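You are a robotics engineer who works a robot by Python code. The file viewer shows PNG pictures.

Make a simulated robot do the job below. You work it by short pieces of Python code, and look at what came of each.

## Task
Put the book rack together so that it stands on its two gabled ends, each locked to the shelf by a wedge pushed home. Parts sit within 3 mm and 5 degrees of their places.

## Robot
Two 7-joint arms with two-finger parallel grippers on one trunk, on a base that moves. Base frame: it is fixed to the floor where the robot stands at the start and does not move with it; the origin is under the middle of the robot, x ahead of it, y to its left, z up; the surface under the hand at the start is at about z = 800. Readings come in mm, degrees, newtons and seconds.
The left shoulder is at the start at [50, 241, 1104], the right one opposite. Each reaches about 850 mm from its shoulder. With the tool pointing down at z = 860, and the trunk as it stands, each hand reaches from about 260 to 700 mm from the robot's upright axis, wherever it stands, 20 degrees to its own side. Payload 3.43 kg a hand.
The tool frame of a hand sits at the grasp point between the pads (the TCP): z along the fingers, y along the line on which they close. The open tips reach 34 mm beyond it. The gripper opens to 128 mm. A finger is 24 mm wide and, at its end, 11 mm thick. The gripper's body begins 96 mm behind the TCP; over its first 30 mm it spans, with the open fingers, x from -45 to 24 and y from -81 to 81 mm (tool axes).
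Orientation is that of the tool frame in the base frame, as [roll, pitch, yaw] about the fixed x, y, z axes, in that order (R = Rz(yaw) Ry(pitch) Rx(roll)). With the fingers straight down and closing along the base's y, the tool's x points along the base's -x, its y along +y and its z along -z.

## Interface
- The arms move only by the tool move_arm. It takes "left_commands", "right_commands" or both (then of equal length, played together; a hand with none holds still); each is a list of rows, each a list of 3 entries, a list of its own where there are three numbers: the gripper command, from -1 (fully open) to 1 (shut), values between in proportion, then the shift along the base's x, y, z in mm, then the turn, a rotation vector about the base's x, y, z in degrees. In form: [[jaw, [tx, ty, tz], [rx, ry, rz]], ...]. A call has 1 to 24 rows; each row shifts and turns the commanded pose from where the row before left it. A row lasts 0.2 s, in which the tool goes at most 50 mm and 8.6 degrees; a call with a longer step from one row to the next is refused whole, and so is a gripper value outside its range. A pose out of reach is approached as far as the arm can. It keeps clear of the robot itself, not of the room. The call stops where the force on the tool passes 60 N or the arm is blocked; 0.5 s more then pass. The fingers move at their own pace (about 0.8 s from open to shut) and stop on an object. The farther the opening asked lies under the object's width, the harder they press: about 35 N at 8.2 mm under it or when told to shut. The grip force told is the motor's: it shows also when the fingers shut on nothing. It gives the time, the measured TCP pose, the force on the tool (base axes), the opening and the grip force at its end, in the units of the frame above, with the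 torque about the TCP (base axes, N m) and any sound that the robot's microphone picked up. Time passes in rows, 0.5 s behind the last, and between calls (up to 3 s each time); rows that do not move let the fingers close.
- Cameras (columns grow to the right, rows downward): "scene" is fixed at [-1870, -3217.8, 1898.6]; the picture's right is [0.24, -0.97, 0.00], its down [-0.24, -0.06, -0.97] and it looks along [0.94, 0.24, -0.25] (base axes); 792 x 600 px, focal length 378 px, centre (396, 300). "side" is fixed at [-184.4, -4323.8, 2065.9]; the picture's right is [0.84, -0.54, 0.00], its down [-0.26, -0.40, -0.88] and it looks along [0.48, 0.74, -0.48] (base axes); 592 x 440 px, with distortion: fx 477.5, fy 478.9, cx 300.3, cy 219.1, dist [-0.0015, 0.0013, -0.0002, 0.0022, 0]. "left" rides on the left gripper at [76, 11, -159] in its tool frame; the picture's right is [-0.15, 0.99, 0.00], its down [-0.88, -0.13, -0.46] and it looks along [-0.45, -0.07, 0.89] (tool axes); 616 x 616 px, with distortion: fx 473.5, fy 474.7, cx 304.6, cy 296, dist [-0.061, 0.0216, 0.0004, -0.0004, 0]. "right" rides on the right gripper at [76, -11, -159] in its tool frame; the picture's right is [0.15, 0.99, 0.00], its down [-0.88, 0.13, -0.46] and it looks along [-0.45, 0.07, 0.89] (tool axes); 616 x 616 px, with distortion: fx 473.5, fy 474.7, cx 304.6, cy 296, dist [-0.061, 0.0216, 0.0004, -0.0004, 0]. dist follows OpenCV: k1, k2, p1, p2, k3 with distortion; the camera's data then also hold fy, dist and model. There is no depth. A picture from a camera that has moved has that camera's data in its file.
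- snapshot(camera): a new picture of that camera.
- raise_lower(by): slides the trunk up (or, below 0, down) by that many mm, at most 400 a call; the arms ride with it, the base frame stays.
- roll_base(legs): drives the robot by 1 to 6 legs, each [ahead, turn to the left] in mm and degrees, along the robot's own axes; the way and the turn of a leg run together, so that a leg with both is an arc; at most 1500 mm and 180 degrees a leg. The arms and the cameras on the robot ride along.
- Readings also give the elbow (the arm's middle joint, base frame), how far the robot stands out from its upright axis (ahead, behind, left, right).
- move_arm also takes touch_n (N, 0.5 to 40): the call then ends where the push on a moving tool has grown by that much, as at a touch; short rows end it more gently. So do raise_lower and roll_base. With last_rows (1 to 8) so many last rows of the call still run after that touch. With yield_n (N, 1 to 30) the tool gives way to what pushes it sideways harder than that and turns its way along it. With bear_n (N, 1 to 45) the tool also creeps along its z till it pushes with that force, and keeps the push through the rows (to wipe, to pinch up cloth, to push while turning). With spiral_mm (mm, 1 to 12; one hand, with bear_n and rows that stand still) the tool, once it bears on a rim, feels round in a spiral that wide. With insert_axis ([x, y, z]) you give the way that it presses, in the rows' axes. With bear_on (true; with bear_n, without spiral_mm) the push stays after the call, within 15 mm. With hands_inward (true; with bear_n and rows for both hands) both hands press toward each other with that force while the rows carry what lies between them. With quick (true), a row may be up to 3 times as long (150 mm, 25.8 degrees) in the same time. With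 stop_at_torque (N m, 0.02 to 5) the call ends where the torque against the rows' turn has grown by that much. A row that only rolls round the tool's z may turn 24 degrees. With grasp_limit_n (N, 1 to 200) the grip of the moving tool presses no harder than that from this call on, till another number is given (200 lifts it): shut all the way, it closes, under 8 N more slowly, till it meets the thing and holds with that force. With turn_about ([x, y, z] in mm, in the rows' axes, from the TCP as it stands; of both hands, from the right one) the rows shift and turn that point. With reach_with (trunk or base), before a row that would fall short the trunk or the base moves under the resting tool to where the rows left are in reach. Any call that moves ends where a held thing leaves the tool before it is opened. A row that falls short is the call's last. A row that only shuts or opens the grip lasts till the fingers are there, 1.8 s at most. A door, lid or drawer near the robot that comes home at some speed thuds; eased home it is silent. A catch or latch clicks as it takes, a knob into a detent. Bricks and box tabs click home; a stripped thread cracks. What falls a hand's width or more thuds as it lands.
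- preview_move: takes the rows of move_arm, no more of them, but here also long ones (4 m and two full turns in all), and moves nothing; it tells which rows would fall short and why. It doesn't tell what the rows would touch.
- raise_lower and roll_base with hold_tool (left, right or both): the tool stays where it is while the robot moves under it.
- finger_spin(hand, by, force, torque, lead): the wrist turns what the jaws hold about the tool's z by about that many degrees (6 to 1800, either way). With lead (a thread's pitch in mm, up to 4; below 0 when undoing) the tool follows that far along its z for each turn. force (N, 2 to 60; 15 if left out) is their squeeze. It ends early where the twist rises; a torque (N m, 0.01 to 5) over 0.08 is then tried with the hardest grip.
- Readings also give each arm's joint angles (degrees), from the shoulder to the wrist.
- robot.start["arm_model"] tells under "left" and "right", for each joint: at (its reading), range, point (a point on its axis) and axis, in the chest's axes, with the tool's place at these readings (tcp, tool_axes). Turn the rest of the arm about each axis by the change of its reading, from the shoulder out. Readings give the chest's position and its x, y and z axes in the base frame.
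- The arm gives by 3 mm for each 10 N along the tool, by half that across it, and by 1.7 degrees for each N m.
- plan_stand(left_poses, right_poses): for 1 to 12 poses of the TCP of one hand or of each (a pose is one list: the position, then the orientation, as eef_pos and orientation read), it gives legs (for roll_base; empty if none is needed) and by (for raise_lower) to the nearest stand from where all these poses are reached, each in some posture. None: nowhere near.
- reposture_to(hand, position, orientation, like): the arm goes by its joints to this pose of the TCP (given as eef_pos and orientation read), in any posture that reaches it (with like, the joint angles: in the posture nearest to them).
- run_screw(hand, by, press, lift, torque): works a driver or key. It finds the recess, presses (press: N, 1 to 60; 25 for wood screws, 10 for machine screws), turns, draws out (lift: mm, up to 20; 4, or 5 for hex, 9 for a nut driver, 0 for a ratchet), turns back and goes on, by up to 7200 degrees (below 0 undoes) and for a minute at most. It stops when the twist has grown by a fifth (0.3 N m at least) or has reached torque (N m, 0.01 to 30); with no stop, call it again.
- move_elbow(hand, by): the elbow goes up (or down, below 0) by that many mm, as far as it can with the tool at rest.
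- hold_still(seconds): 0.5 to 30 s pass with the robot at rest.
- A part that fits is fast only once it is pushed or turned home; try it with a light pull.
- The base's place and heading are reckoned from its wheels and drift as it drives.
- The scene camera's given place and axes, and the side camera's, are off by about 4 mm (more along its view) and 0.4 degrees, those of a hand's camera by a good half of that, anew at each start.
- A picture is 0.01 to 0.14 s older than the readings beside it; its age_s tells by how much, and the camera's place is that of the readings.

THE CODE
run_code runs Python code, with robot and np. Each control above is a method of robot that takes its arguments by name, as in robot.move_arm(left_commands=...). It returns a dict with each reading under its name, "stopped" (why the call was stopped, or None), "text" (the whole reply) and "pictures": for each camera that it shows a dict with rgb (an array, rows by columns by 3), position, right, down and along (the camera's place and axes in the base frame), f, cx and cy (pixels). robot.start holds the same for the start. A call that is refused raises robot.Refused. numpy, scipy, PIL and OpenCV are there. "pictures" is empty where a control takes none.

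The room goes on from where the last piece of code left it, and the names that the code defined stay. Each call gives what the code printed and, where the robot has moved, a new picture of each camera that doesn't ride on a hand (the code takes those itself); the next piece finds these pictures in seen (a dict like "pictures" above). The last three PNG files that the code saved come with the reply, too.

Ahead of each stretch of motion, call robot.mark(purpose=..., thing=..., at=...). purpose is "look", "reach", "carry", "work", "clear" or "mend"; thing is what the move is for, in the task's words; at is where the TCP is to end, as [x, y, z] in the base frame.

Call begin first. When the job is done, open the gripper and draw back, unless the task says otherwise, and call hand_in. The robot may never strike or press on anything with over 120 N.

Request:
begin()

```text
The code runs in /workdir/runs/start0.
t: 0.0
left_eef_pos: [330.8, 500.4, 1126.5]
left_orientation: [-179.9, 0.0, 180.0]
left_force: [0.4, 0.2, 1.4]
left_wrist_torque: [0.02, 0.02, 0.04]
left_opening: 128.0
left_finger_force: 0.1
left_joint angles: [111.6, -5.2, 64.9, 89.9, 66.1, 115.2, 84.9]
left_elbow: [336.8, 231.7, 1226.6]
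right_eef_pos: [420.1, -134.3, 1093.8]
right_orientation: [180.0, -0.1, 179.9]
right_force: [0.9, 0.4, -0.1]
right_wrist_torque: [0.03, 0.01, 0.0]
right_opening: 128.2
right_finger_force: 0.0
right_joint angles: [108.2, 30.2, -71.9, 93.7, -70.8, 115.2, -109.5]
right_elbow: [311.6, -380.5, 1194.7]
trunk travel left (down, up): [-275.0, 126.0]
robot x, y, heading: [0.1, 0.2, -0.2]
stands out: [465.0, 280.0, 581.0, 449.0]
chest position: [-0.2, 0.4, 1104.0]
chest axes: [[1.0, 0.0, 0.0], [0.0, 1.0, 0.0], [0.0, 0.0, 1.0]]
at 0 s; pictures: scene, side
```

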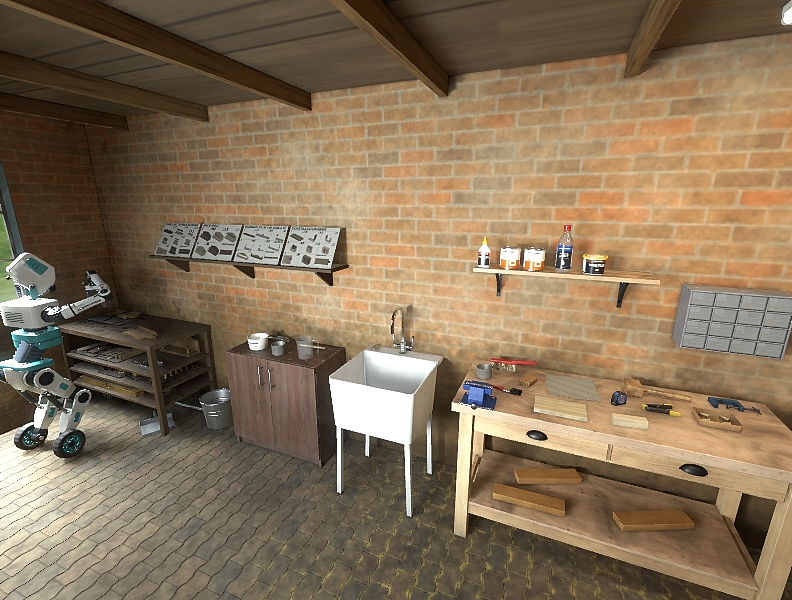

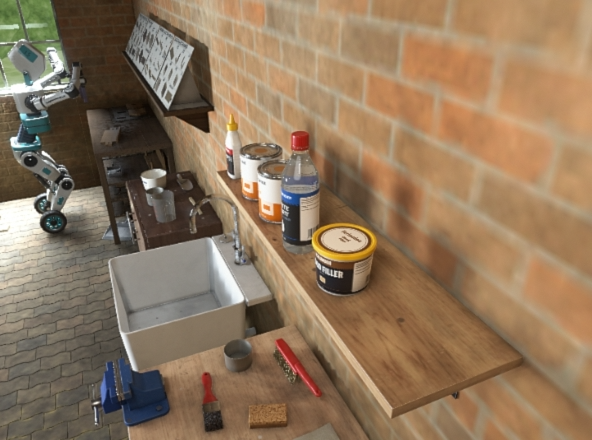

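```python
from PIL import Image
import cv2, json
print(robot.start.keys())
def save(p,name,scale=1,crop=None):
    im=Image.fromarray(np.asarray(p['rgb']).astype(np.uint8))
    if crop: im=im.crop(crop)
    if scale!=1: im=im.resize((int(im.width*scale),int(im.height*scale)),Image.LANCZOS)
    im.save(name)
l=robot.snapshot(camera='left'); r=robot.snapshot(camera='right')
print(l.keys())
pl=l['pictures']['left']; pr=r['pictures']['right']
print({k:v for k,v in pl.items() if k!='rgb'})
print({k:v for k,v in pr.items() if k!='rgb'})
save(pl,'l.png',1.5); save(pr,'r.png',1.5)
save(robot.start['pictures']['scene'],'s.png',4,(0,200,360,460))
print(robot.start['arm_model'])
```

```text
dict_keys(['stopped', 'text', 't', 'left_eef_pos', 'left_orientation', 'left_force', 'left_wrist_torque', 'left_opening', 'left_finger_force', 'left_joint angles', 'left_elbow', 'right_eef_pos', 'right_orientation', 'right_force', 'right_wrist_torque', 'right_opening', 'right_finger_force', 'right_joint angles', 'right_elbow', 'trunk travel left (down, up)', 'robot x, y, heading', 'stands out', 'chest position', 'chest axes', 'pictures', 'arm_model'])
dict_keys(['stopped', 'text', 'taken', 'pictures'])
{'position': array([ 252.1,  510.2, 1287. ]), 'right': array([0.1462, 0.9892, 0.0027]), 'down': array([ 0.8805, -0.1314,  0.4555]), 'along': array([ 0.451 , -0.0642, -0.8902]), 'f': 473.5, 'cx': 304.6, 'cy': 296.0, 'fy': 474.7, 'dist': array([-0.061 ,  0.0216,  0.0004, -0.0004,  0.    ]), 'model': 'radial', 'age_s': 0.024}
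{'position': array([ 342.5, -144.9, 1252.8]), 'right': array([-0.1443,  0.9895,  0.    ]), 'down': array([0.8803, 0.1284, 0.4568]), 'along': array([ 0.4519,  0.0659, -0.8896]), 'f': 473.5, 'cx': 304.6, 'cy': 296.0, 'fy': 474.7, 'dist': array([-0.061 ,  0.0216,  0.0004, -0.0004,  0.    ]), 'model': 'radial', 'age_s': 0.052}
{'left': {'at': [111.65, -5.15, 64.86, 89.95, 66.08, 115.16, 84.91], 'range': [[-66.0, 170.0], [-23.0, 147.0], [-147.0, 147.0], [2.0, 144.0], [-164.0, 164.0], [-115.0, 115.0], [-172.0, 172.0]], 'point': [[50.0, 176.8, 0.0], [50.0, 241.2, 0.0], [136.1, 232.8, 34.2], [335.3, 231.4, 122.4], [346.2, 316.1, 170.6], [329.8, 500.0, 257.3], [329.8, 500.0, 202.3]], 'axis': [[0.0, -1.0, 0.0], [-0.3689, 0.0, 0.9295], [-0.9257, 0.0898, -0.3674], [-0.3694, -0.4231, 0.8274], [0.0803, -0.9015, -0.4252], [-0.9961, -0.0887, -0.0001], [-0.0001, 0.0, 1.0]], 'slides': [False, False, False, False, False, False, False], 'tcp': [329.8, 500.0, 21.3], 'tool_axes': [[-1.0, 0.0, -0.0001], [0.0, 1.0, 0.0], [0.0001, 0.0, -1.0]]}, 'right': {'at': [108.16, 30.15, -71.91, 93.69, -70.79, 115.16, -109.53], 'range': [[-66.0, 170.0], [-23.0, 147.0], [-147.0, 147.0], [2.0, 144.0], [-164.0, 164.0], [-115.0, 115.0], [-172.0, 172.0]], 'point': [[50.0, -176.7, 0.0], [50.0, -241.1, 0.0], [126.4, -287.9, 25.1], [311.8, -380.4, 92.4], [357.8, -307.6, 139.2], [419.7, -133.6, 226.1], [419.7, -133.6, 171.1]], 'axis': [[0.0, -1.0, 0.0], [0.3117, 0.0, -0.9502], [0.8216, -0.5023, 0.2695], [-0.4445, -0.2685, 0.8546], [0.3033, 0.8526, 0.4256], [-0.9422, 0.3351, 0.0002], [0.0, 0.0005, -1.0]], 'slides': [False, False, False, False, False, False, False], 'tcp': [419.7, -133.5, -9.9], 'tool_axes': [[-1.0, 0.0008, 0.0], [0.0008, 1.0, 0.0005], [0.0, 0.0005, -1.0]]}}
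at 0 s; pictures: l.png, r.png, s.png
```

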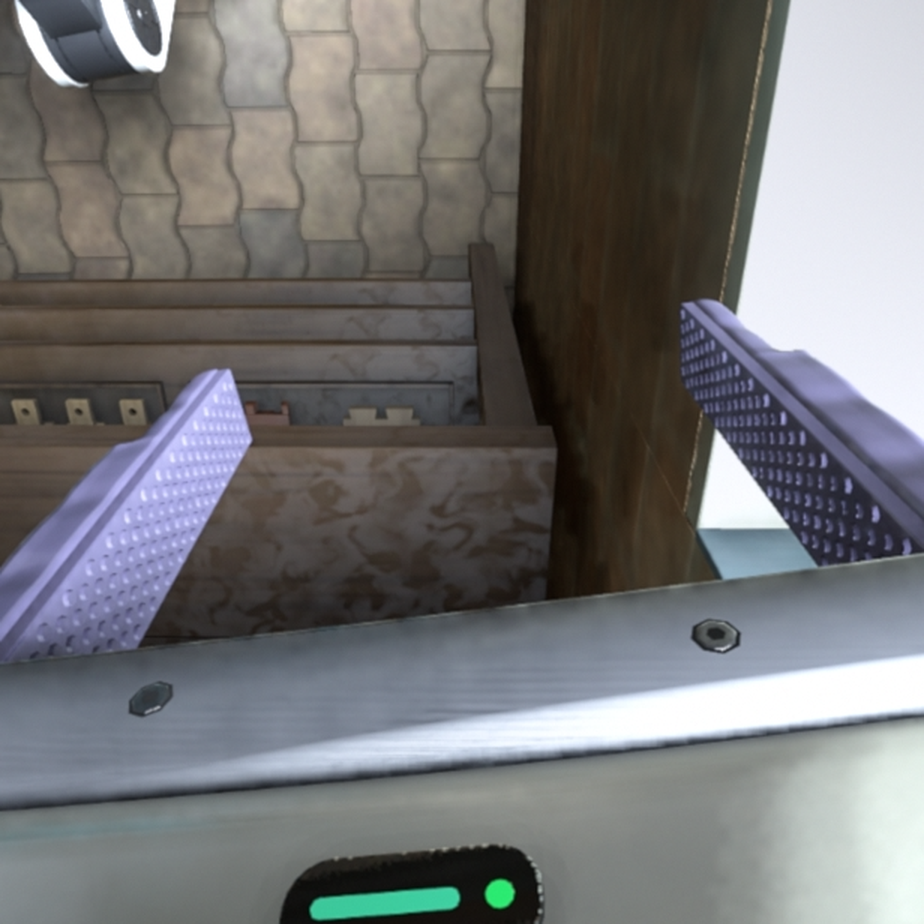

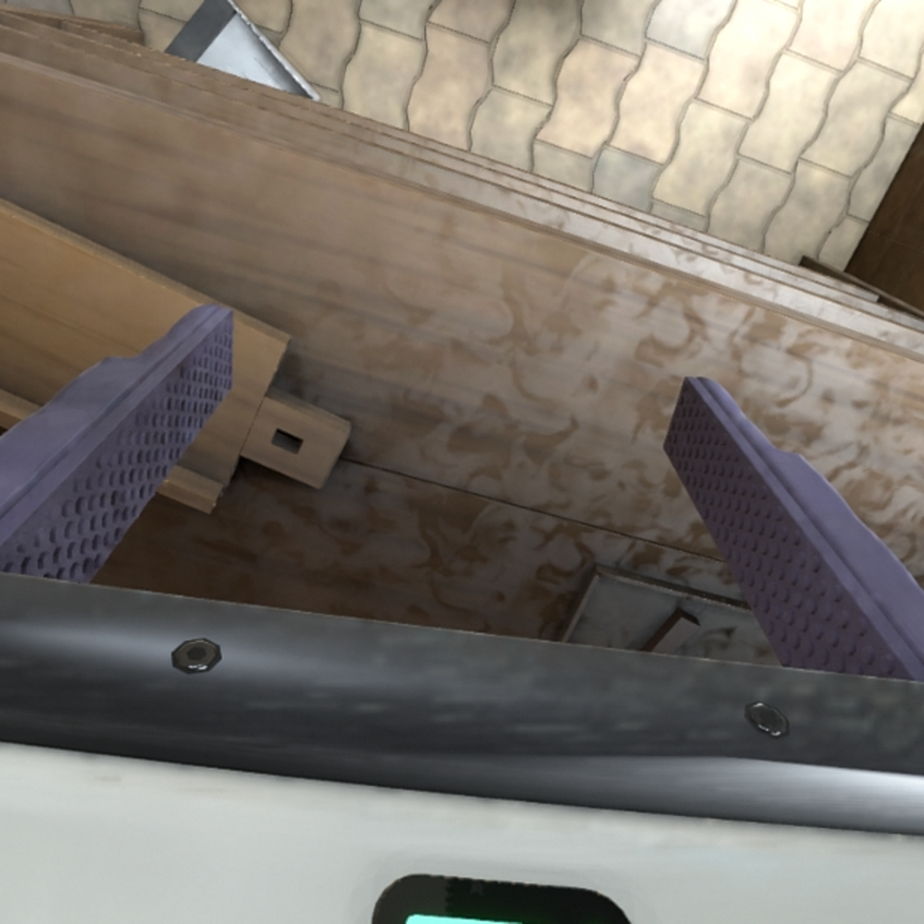

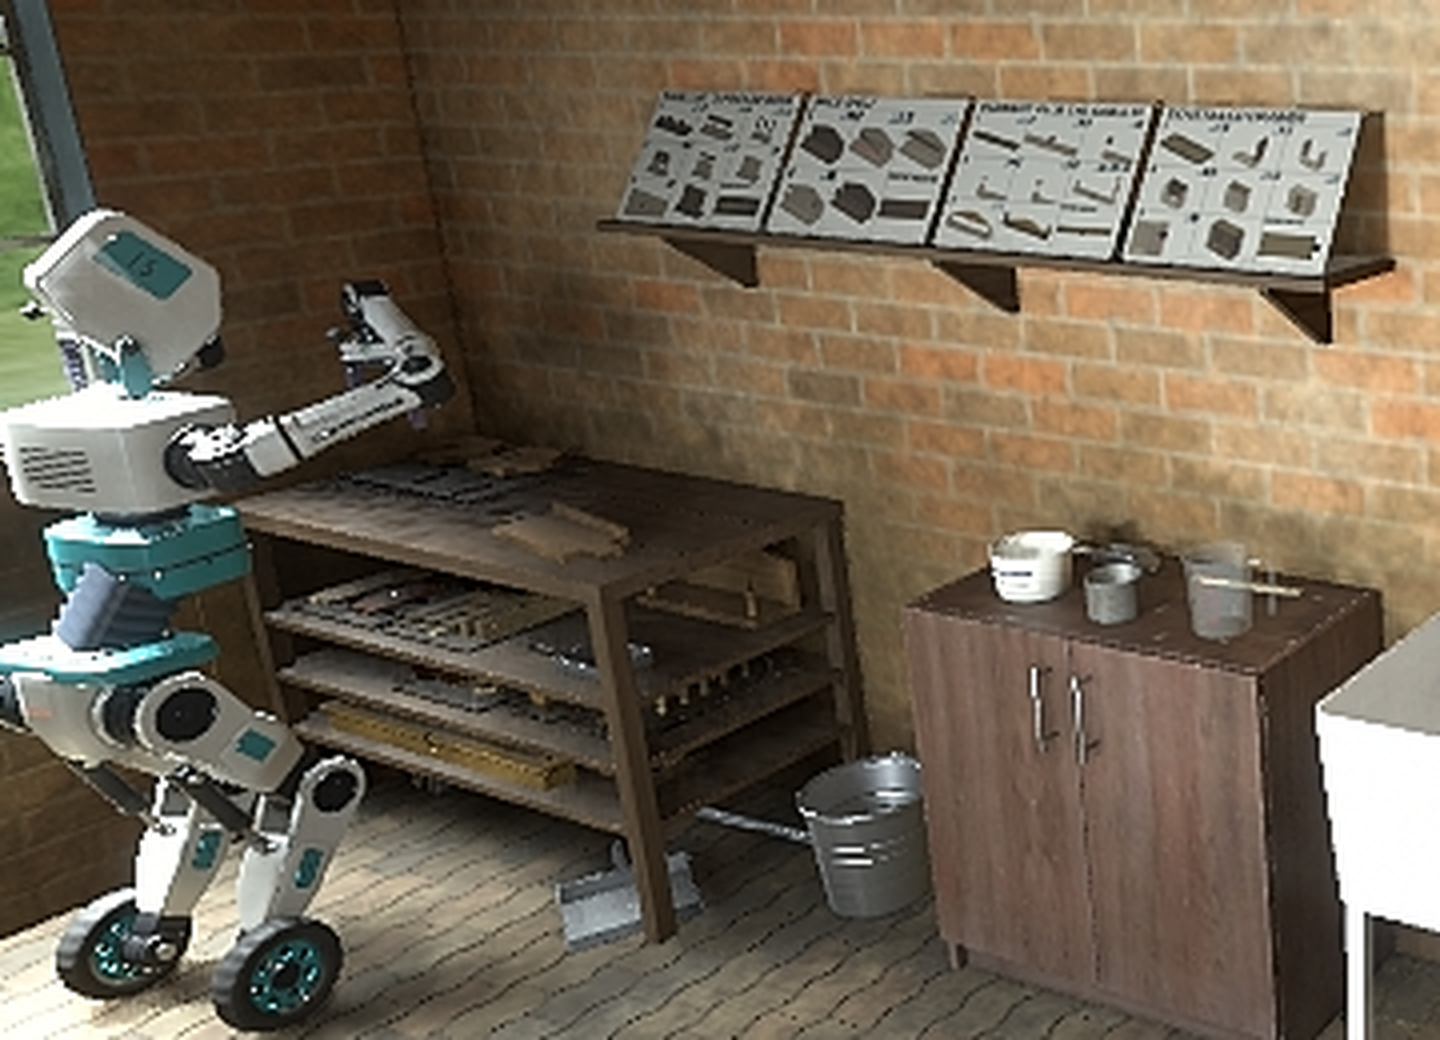

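```python
from scipy.spatial.transform import Rotation as Rot
def KD(p):
    K=np.array([[p['f'],0,p['cx']],[0,p.get('fy',p['f']),p['cy']],[0,0,1.]])
    D=np.array(p.get('dist',np.zeros(5)),float)
    return K,D
def camR(p):
    M=np.array([p['right'],p['down'],p['along']],float).T
    U,S,Vt=np.linalg.svd(M); return U@Vt
def ray(p,u,v):
    K,D=KD(p)
    q=cv2.undistortPoints(np.array([[[u,v]]],float),K,D)[0,0]
    d=camR(p)@np.array([q[0],q[1],1.]); return d/np.linalg.norm(d)
def hit(p,u,v,z):
    d=ray(p,u,v); o=np.array(p['position'],float); return o+d*(z-o[2])/d[2]
def proj(p,X):
    K,D=KD(p); X=np.atleast_2d(np.array(X,float))
    Xc=(X-np.array(p['position']))@camR(p)
    return cv2.projectPoints(Xc,np.zeros(3),np.zeros(3),K,D)[0][:,0]
def tri(obs):
    A=np.zeros((3,3));b=np.zeros(3)
    for p,u,v in obs:
        d=ray(p,u,v);M=np.eye(3)-np.outer(d,d);A+=M;b+=M@np.array(p['position'])
    X=np.linalg.solve(A,b)
    return X,[np.round(proj(p,X)[0]-[u,v],1) for p,u,v in obs]
np.set_printoptions(precision=1,suppress=True)
sc=robot.start['pictures']['scene']; sd=robot.start['pictures']['side']
for n,(u,v) in dict(fr=(605/4,200+585/4),br=(843/4,200+503/4),shelfc=(560/4,200+535/4),tray=(440/4,200+482/4),ends=(500/4,200+455/4)).items():
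    print(n,hit(sc,u,v,800))
print('left corner',hit(pl,553/1.5,428/1.5,800),hit(pl,0,425/1.5,800),hit(pl,548/1.5,590/1.5,800))
print('right',hit(pr,0,55/1.5,800),hit(pr,920/1.5,360/1.5,800), hit(pr,287/1.5,440/1.5,815), hit(pr,598/1.5,565/1.5,800))
save(sc,'s1.png',9,(140,210,360,280))
save(sc,'s2.png',10,(50,290,220,370))
save(sd,'s3.png',7,(60,10,230,190))
```

```text
fr [ 385.8 -647.3  800. ]
br [ 944. -740.  800.]
shelfc [ 604.5 -299.2  800. ]
tray [844.7 320.9 800. ]
ends [1065.1  392.1  800. ]
left corner [496.1 549.6 800. ] [430.1 127.4 800. ] [650.3 532.3 800. ]
right [ 362.2 -407.3  800. ] [461.8 196.2 800. ] [ 578.8 -229.4  815. ] [662.3  14.2 800. ]
at 0 s; pictures: s1.png, s2.png, s3.png
```

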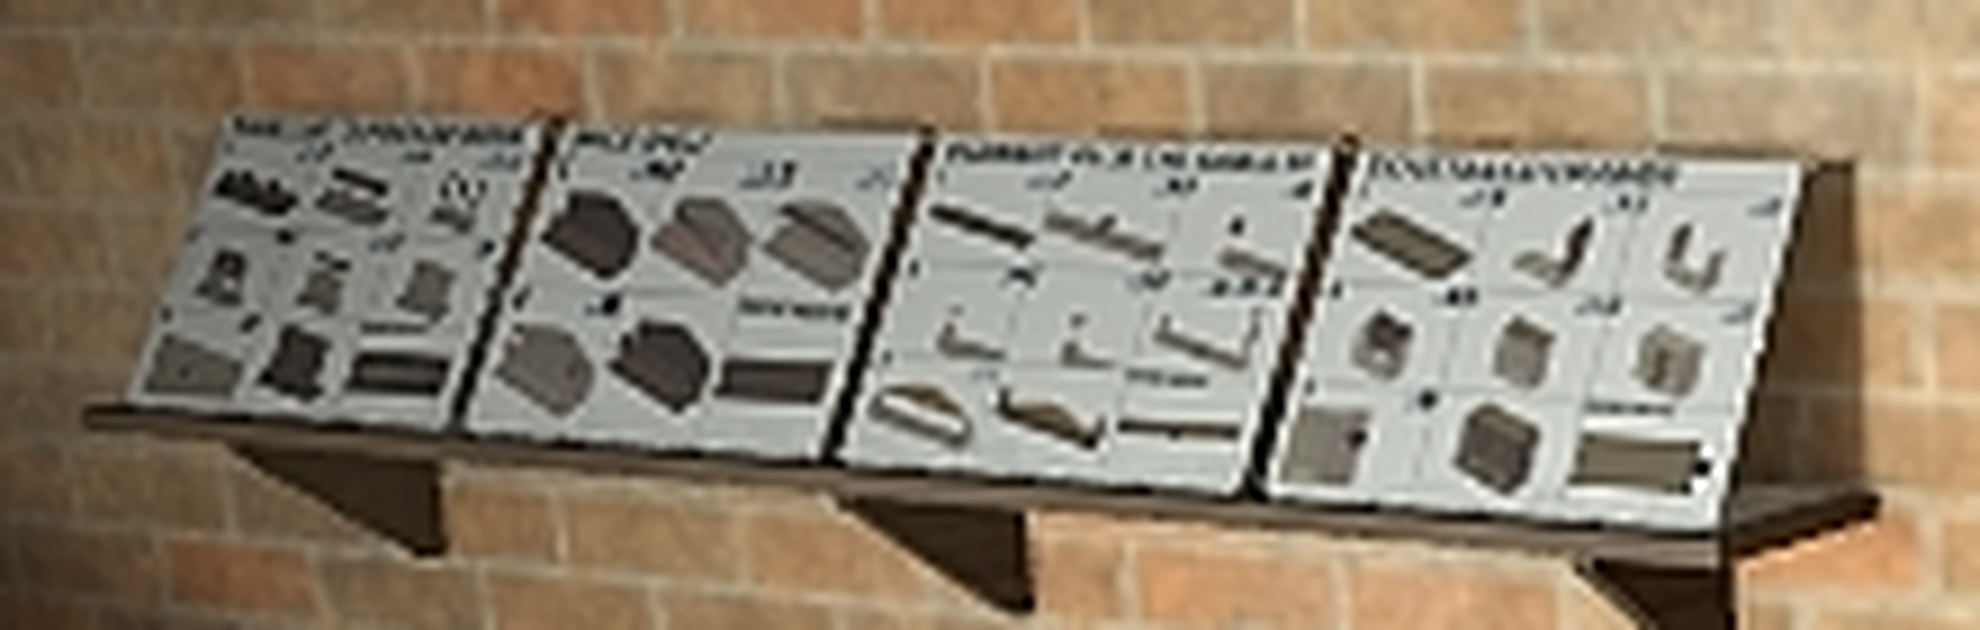

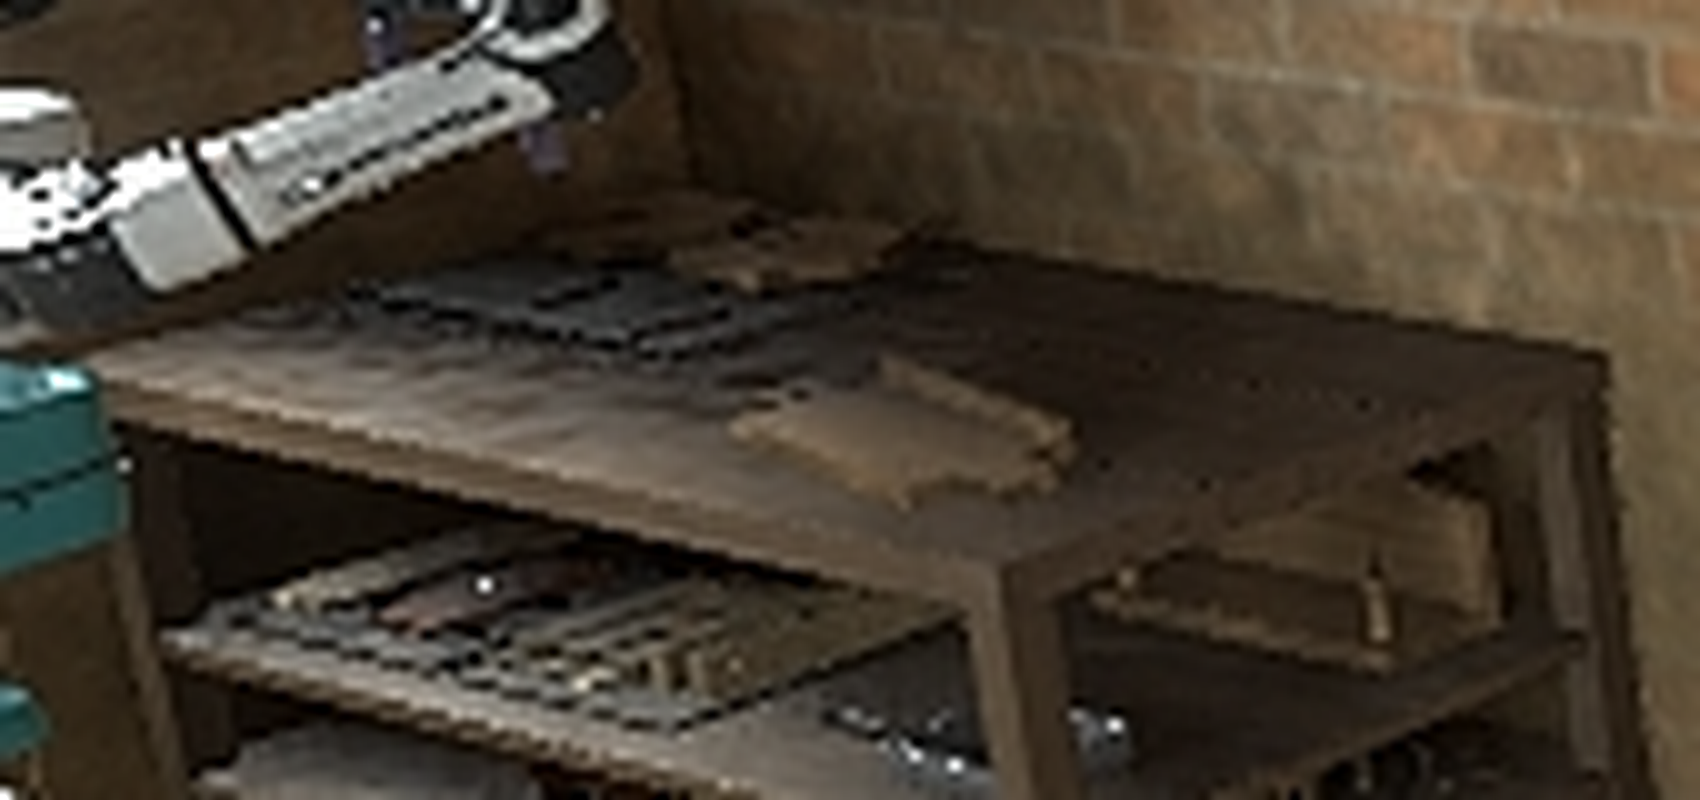

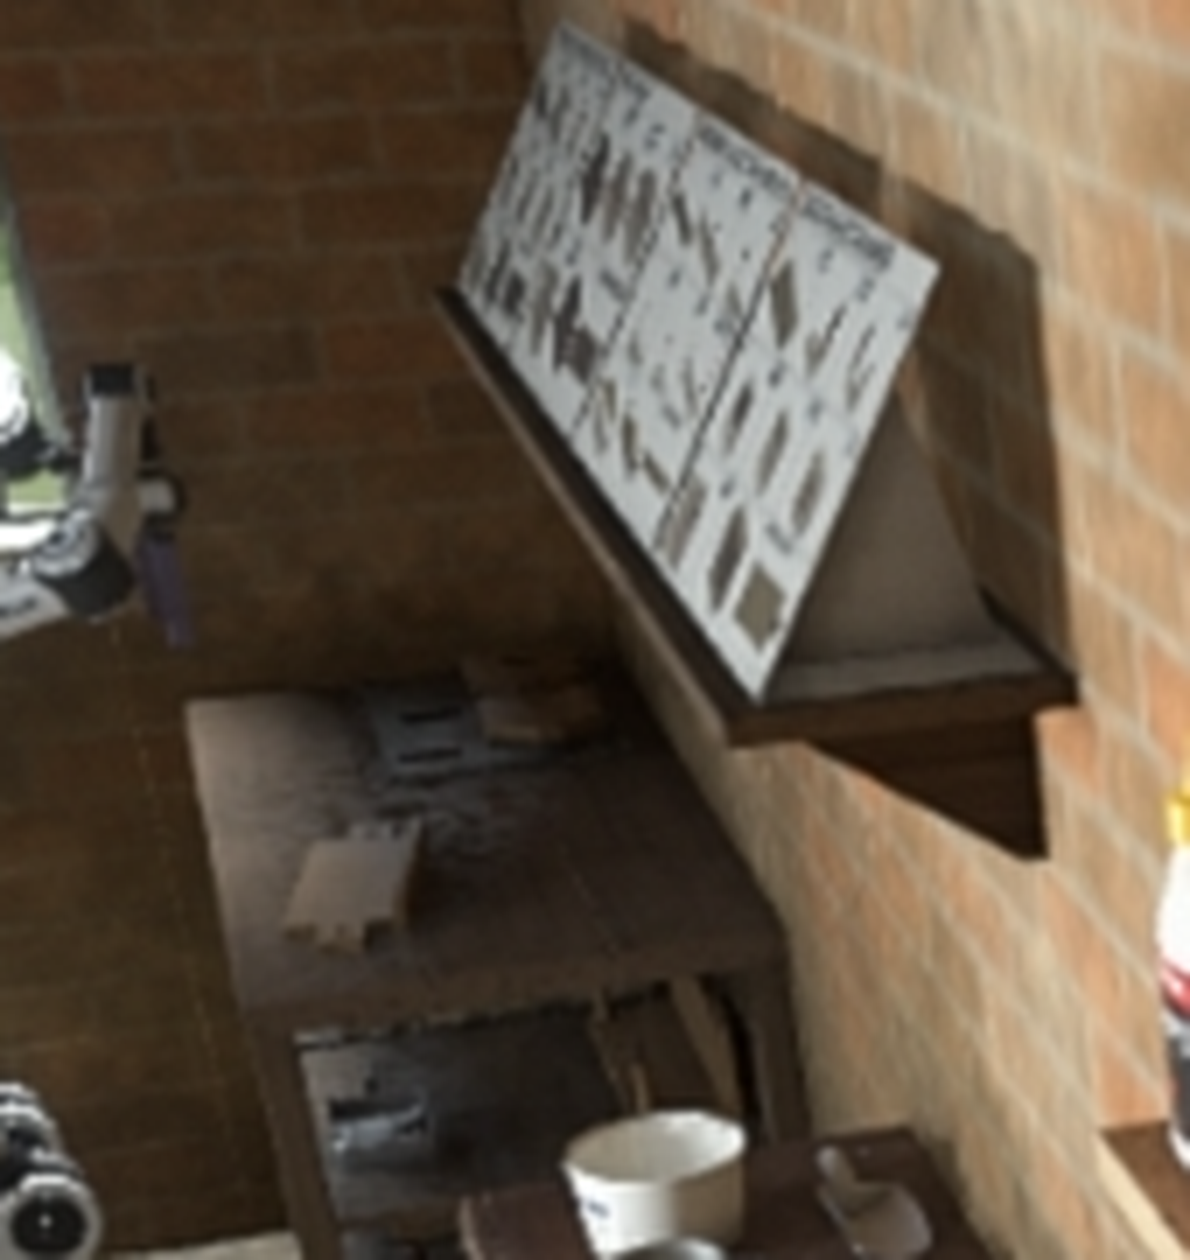

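```python
def Rof(o): return Rot.from_euler('xyz',o,degrees=True).as_matrix()
def eul(R): return Rot.from_matrix(R).as_euler('xyz',degrees=True)
def Rx(a): return Rot.from_euler('x',a,degrees=True).as_matrix()
def Ry(a): return Rot.from_euler('y',a,degrees=True).as_matrix()
def Rz(a): return Rot.from_euler('z',a,degrees=True).as_matrix()
RD=np.diag([-1.,1,-1])
ST={'last':robot.start}
CMD={h:[np.array(robot.start[h+'_eef_pos'],float),Rof(robot.start[h+'_orientation']),-1.0] for h in('left','right')}
def meas(h):
    r=ST['last']; return np.array(r[h+'_eef_pos'],float),Rof(r[h+'_orientation'])
def sync(h):
    p,R=meas(h); CMD[h][0]=p; CMD[h][1]=R
def jaw(w): return float(np.clip(1-2*w/128.,-1,1))
def path_rows(h,wps,n=None,step=40.,astep=7.,ease=True):
    # wps: list of (pos,R,jaw); smooth polyline
    P=[CMD[h][0]]+[np.array(w[0],float) for w in wps]
    Rs=[CMD[h][1]]+[w[1] for w in wps]
    J=[CMD[h][2]]+[w[2] for w in wps]
    L=[max(np.linalg.norm(P[i+1]-P[i])/step,np.degrees(Rot.from_matrix(Rs[i+1]@Rs[i].T).magnitude())/astep,1e-3) for i in range(len(wps))]
    S=np.concatenate([[0],np.cumsum(L)])
    need=int(np.ceil(S[-1]))+(1 if ease and S[-1]>2 else 0)
    if n is None: return_n=max(need,1)
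    else: return_n=n
    w=np.ones(return_n)
    if ease and return_n>=4: w[0]=w[-1]=0.5
    t=np.concatenate([[0],np.cumsum(w)])/w.sum()*S[-1]
    rows=[];pp=P[0];RR=Rs[0]
    for s in t[1:]:
        i=min(np.searchsorted(S,s-1e-9,side='right')-1,len(wps)-1); i=max(i,0)
        f=(s-S[i])/L[i]
        p=P[i]+f*(P[i+1]-P[i])
        R=Rot.from_rotvec(f*Rot.from_matrix(Rs[i+1]@Rs[i].T).as_rotvec()).as_matrix()@Rs[i]
        j=J[i]+f*(J[i+1]-J[i])
        rows.append([float(np.clip(j,-1,1)),[float(x) for x in p-pp],[float(x) for x in np.degrees(Rot.from_matrix(R@RR.T).as_rotvec())]])
        pp=p;RR=R
    return rows
def mkrows(left=None,right=None,**kw):
    W={h:w for h,w in(('left',left),('right',right)) if w}
    n=kw.pop('n',None)
    if n is None: n=max(len(path_rows(h,w,**kw)) for h,w in W.items())
    return {h+'_commands':path_rows(h,w,n=n,**kw) for h,w in W.items()},W
def brief(r,hs=('left','right')):
    print('t',r.get('t'),'stopped:',r['stopped'])
    for h in hs:
        print(' ',h,r[h+'_eef_pos'],r[h+'_orientation'],'F',r[h+'_force'],'T',r[h+'_wrist_torque'],'open',r[h+'_opening'],'grip',r[h+'_finger_force'],'q',r[h+'_joint angles'])
    known=('t:','left_','right_','trunk travel','robot x','stands out','chest')
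    for line in r['text'].split('\n'):
        if not line.startswith(known): print('  |',line)
def go(left=None,right=None,step=40.,astep=7.,ease=True,n=None,hold=0,**kw):
    rows,W=mkrows(left,right,step=step,astep=astep,ease=ease,n=n)
    for k in rows: rows[k]+= [[rows[k][-1][0],[0,0,0],[0,0,0]]]*hold
    N=len(list(rows.values())[0])
    for i in range(0,N,24):
        r=robot.move_arm(**{k:v[i:i+24] for k,v in rows.items()},**kw)
        ST['last']=r
        if r['stopped']: break
    for h,w in W.items():
        CMD[h]=[np.array(w[-1][0],float),w[-1][1],w[-1][2]]
        if r['stopped']: sync(h)
    brief(r,tuple(W.keys()))
    return r
def prev(left=None,right=None,**kw):
    rows,W=mkrows(left,right,**kw)
    r=robot.preview_move(**rows); print(r['text']); return r
def snap(c):
    return robot.snapshot(camera=c)['pictures'][c]
def show(p,name,scale=1.5,rot=True,gain=1.0,crop=None):
    a=np.asarray(p['rgb']).astype(float)
    if gain!=1: a=255*(a/255)**(1/gain)
    im=Image.fromarray(a.clip(0,255).astype(np.uint8))
    if crop: im=im.crop(crop)
    im=im.resize((int(im.width*scale),int(im.height*scale)),Image.BICUBIC)
    im.save(name)
Lw=[([500,330,1120],Rz(-5)@Ry(-25)@RD,-1)]
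Rw=[([505,-370,1080],Rz(-16)@RD,-1)]
prev(Lw,Rw)
robot.mark(purpose='look',thing='shelf, ends and wedges of the book rack',at=[500,330,1120])
r=go(Lw,Rw)
print(r['text'])
L1=snap('left');R1=snap('right')
show(L1,'l.png',2,gain=1.3);show(R1,'r.png',2)
```

```text
every row is in reach
t 3.2 stopped: None
  left [500.6, 330.2, 1118.2] [179.8, 25.0, 175.0] F [-0.4, 0.3, -0.2] T [0.01, 0.02, 0.01] open 128.0 grip 0.0 q [159.1, -19.4, 140.3, 98.2, 48.5, 61.9, 126.9]
  right [506.5, -367.9, 1079.5] [-180.0, 0.1, 164.0] F [-0.4, -0.2, 0.4] T [0.0, 0.01, 0.01] open 128.2 grip 0.0 q [121.8, 49.0, -101.8, 71.9, -74.1, 108.2, -140.8]
  | left joints allow a turn about the tool's z of: [300.0, 0.0]
  | right joints allow a turn about the tool's z of: [320.0, -30.0]
t: 3.2
left_eef_pos: [500.6, 330.2, 1118.2]
left_orientation: [179.8, 25.0, 175.0]
left_force: [-0.4, 0.3, -0.2]
left_wrist_torque: [0.01, 0.02, 0.01]
left_opening: 128.0
left_finger_force: 0.0
left_joint angles: [159.1, -19.4, 140.3, 98.2, 48.5, 61.9, 126.9]
left_elbow: [167.8, 149.2, 1376.3]
right_eef_pos: [506.5, -367.9, 1079.5]
right_orientation: [-180.0, 0.1, 164.0]
right_force: [-0.4, -0.2, 0.4]
right_wrist_torque: [0.0, 0.01, 0.01]
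right_opening: 128.2
right_finger_force: 0.0
right_joint angles: [121.8, 49.0, -101.8, 71.9, -74.1, 108.2, -140.8]
right_elbow: [237.9, -461.0, 1215.7]
left joints allow a turn about the tool's z of: [300.0, 0.0]
right joints allow a turn about the tool's z of: [320.0, -30.0]
trunk travel left (down, up): [-275.0, 126.0]
robot x, y, heading: [0.1, 0.2, -0.2]
stands out: [553.0, 280.0, 416.0, 526.0]
chest position: [-0.1, 0.4, 1104.4]
chest axes: [[1.0, 0.0, -0.0001], [0.0, 1.0, 0.0001], [0.0001, -0.0001, 1.0]]
at 3 s; pictures: scene, side, l.png, r.png
```

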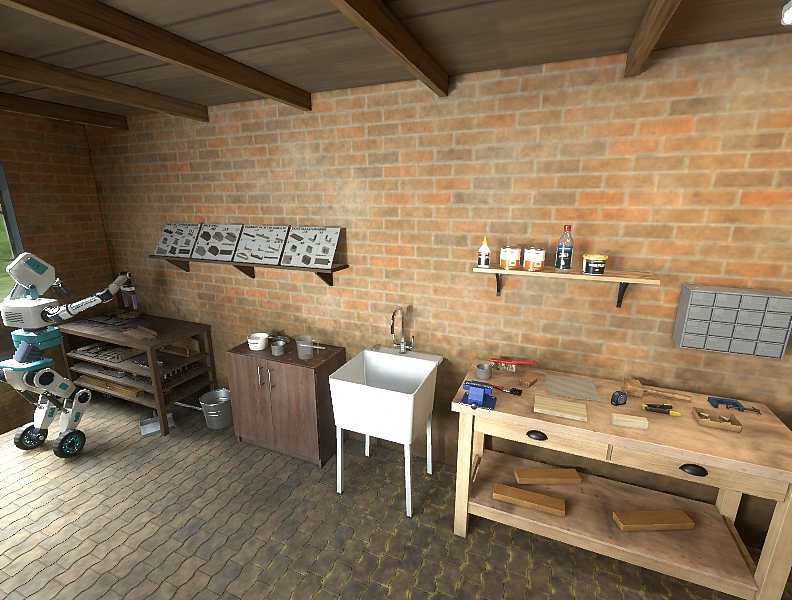

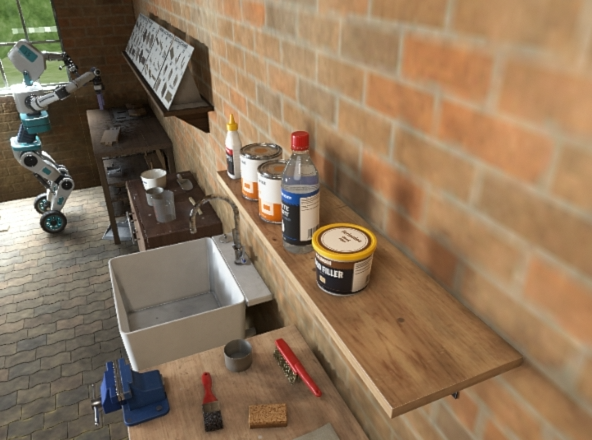

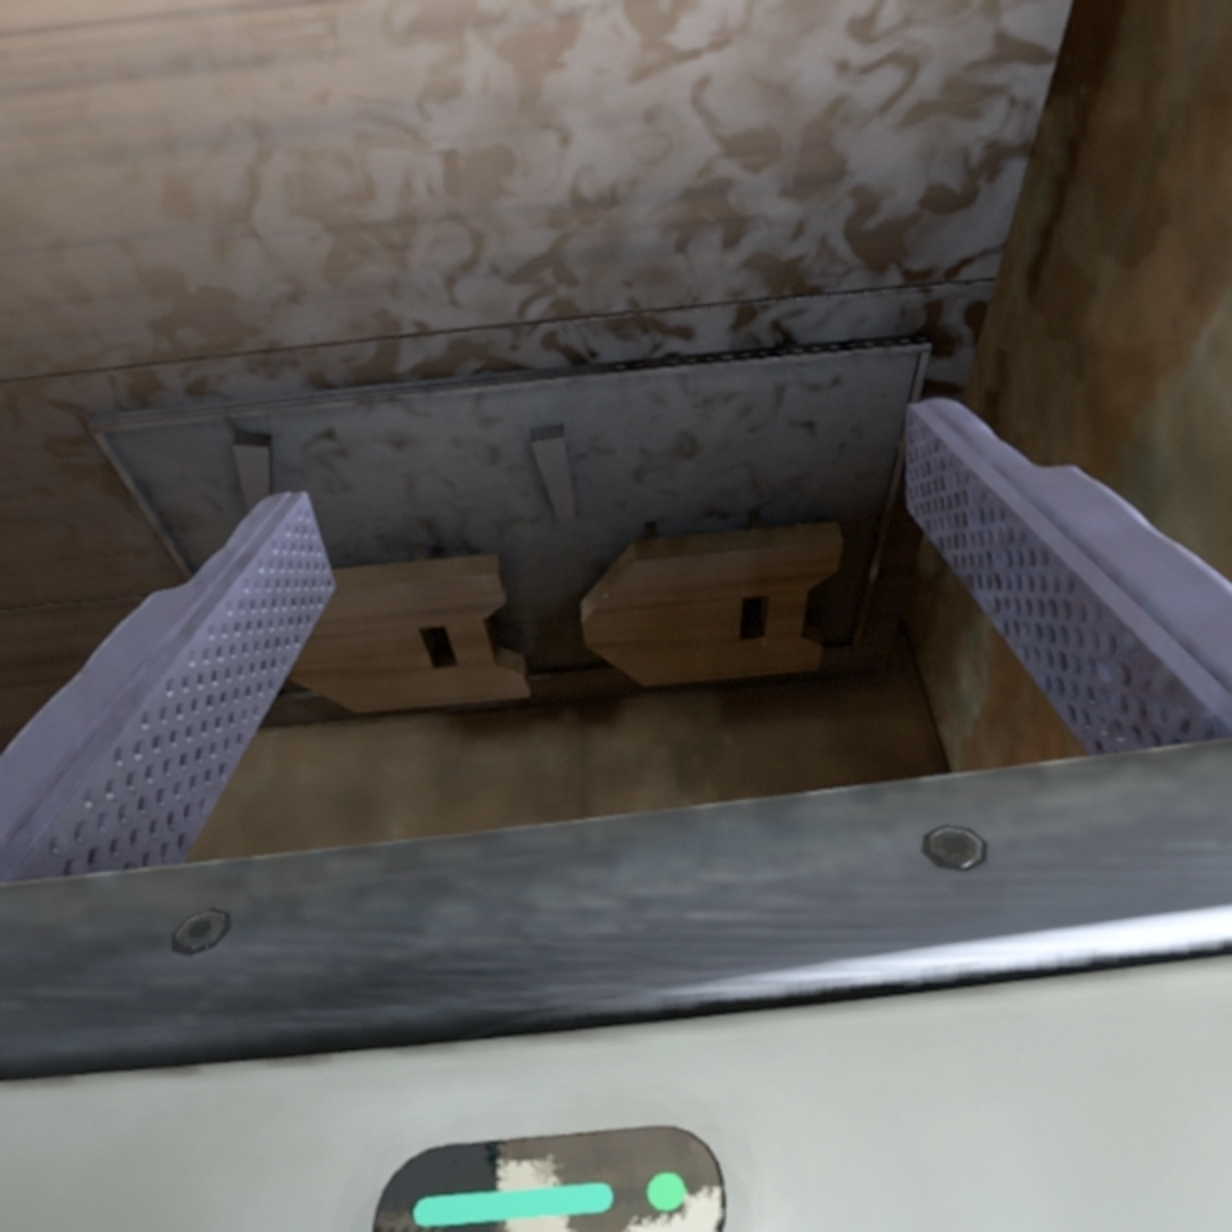

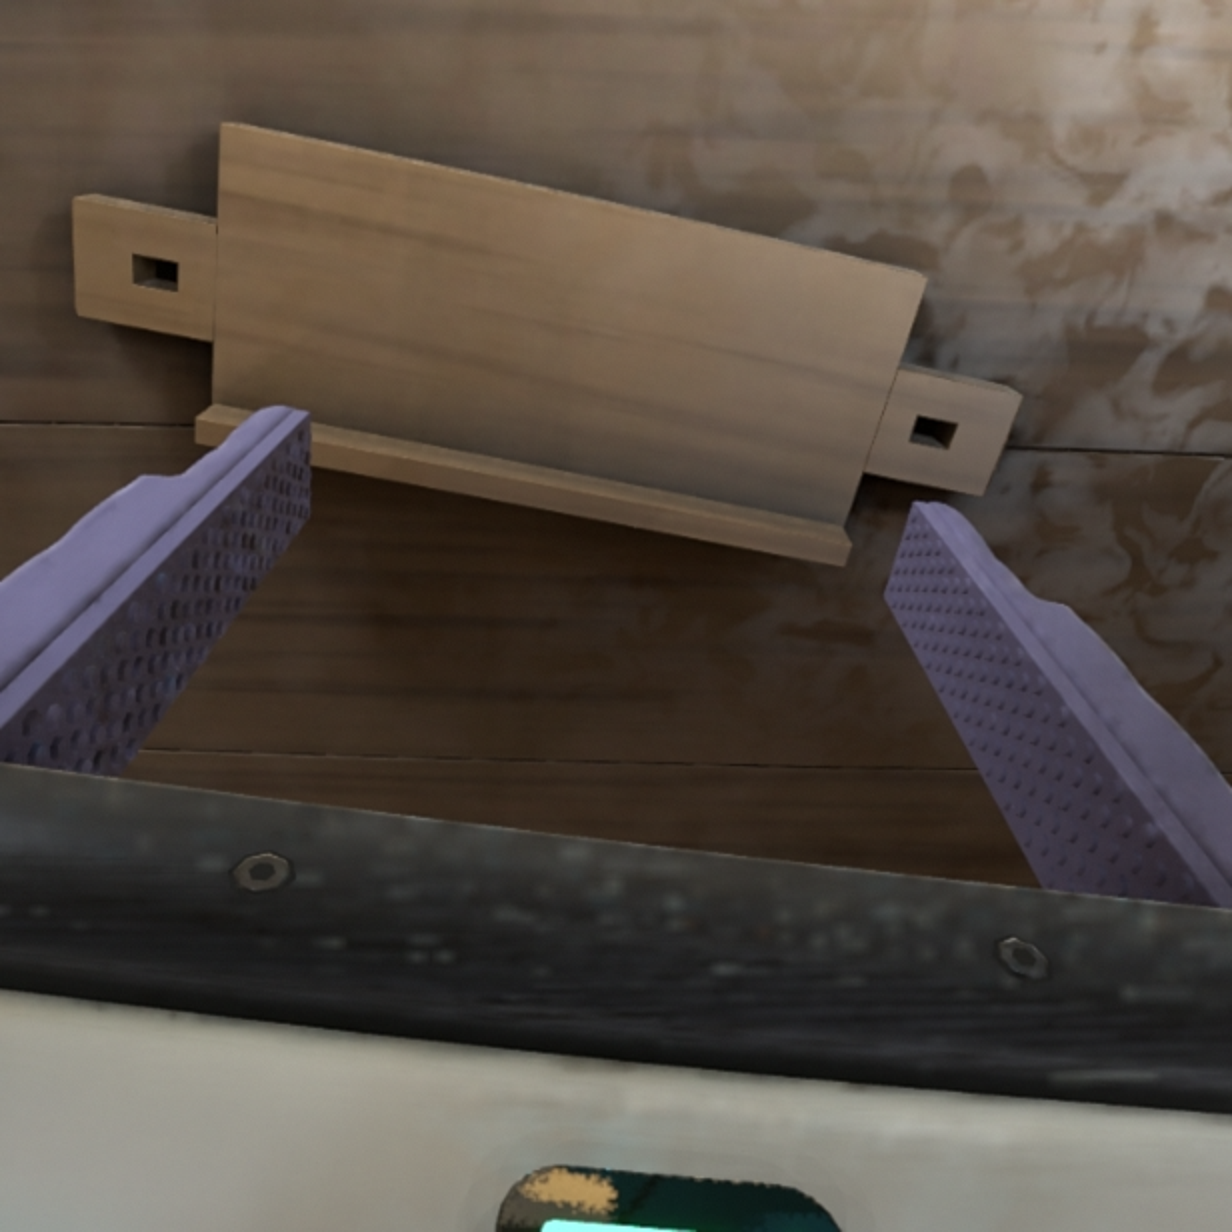

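```python
from PIL import ImageDraw
def snapn(c,n=6):
    ps=[snap(c) for i in range(n)]
    p=dict(ps[-1]); p['rgb']=np.mean([np.asarray(q['rgb']).astype(float) for q in ps],0); return p
def zoom(p,name,box,scale=6,norm=True,pts=None,lines=None,grid=10,gamma=1.0):
    a=np.asarray(p['rgb']).astype(np.float32)
    x0,y0,x1,y1=box
    M=np.array([[scale,0,-x0*scale],[0,scale,-y0*scale]],float)
    W,H=int((x1-x0)*scale),int((y1-y0)*scale)
    b=cv2.warpAffine(a,M,(W,H),flags=cv2.INTER_CUBIC)
    if norm:
        lo,hi=np.percentile(b,0.5),np.percentile(b,norm if norm is not True else 99)
        b=((b-lo)/(hi-lo)).clip(0,1)**gamma*255
    im=Image.fromarray(b.clip(0,255).astype(np.uint8)); d=ImageDraw.Draw(im)
    if grid:
        for x in range(int(np.ceil(x0/grid))*grid,int(x1),grid):
            d.line([((x-x0)*scale,0),((x-x0)*scale,8)],fill=(255,255,0)); d.text(((x-x0)*scale+2,8),str(x),fill=(255,255,0))
        for y in range(int(np.ceil(y0/grid))*grid,int(y1),grid):
            d.line([(0,(y-y0)*scale),(8,(y-y0)*scale)],fill=(255,255,0)); d.text((10,(y-y0)*scale-4),str(y),fill=(255,255,0))
    if lines is not None:
        for A,B in lines:
            q=proj(p,np.linspace(A,B,8)); d.line([((u-x0)*scale,(v-y0)*scale) for u,v in q],fill=(0,255,0),width=1)
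    if pts is not None:
        for u,v in pts:
            x,y=(u-x0)*scale,(v-y0)*scale; d.ellipse([x-3,y-3,x+3,y+3],outline=(255,0,0))
    im.save(name)
L1=snapn('left');R1=snapn('right')
zoom(L1,'a.png',(250,190,450,360),7,norm=97)
zoom(L1,'b.png',(90,200,290,370),7,norm=75)
zoom(R1,'c.png',(400,120,530,295),8)
```

```text
at 3 s; pictures: a.png, b.png, c.png
```

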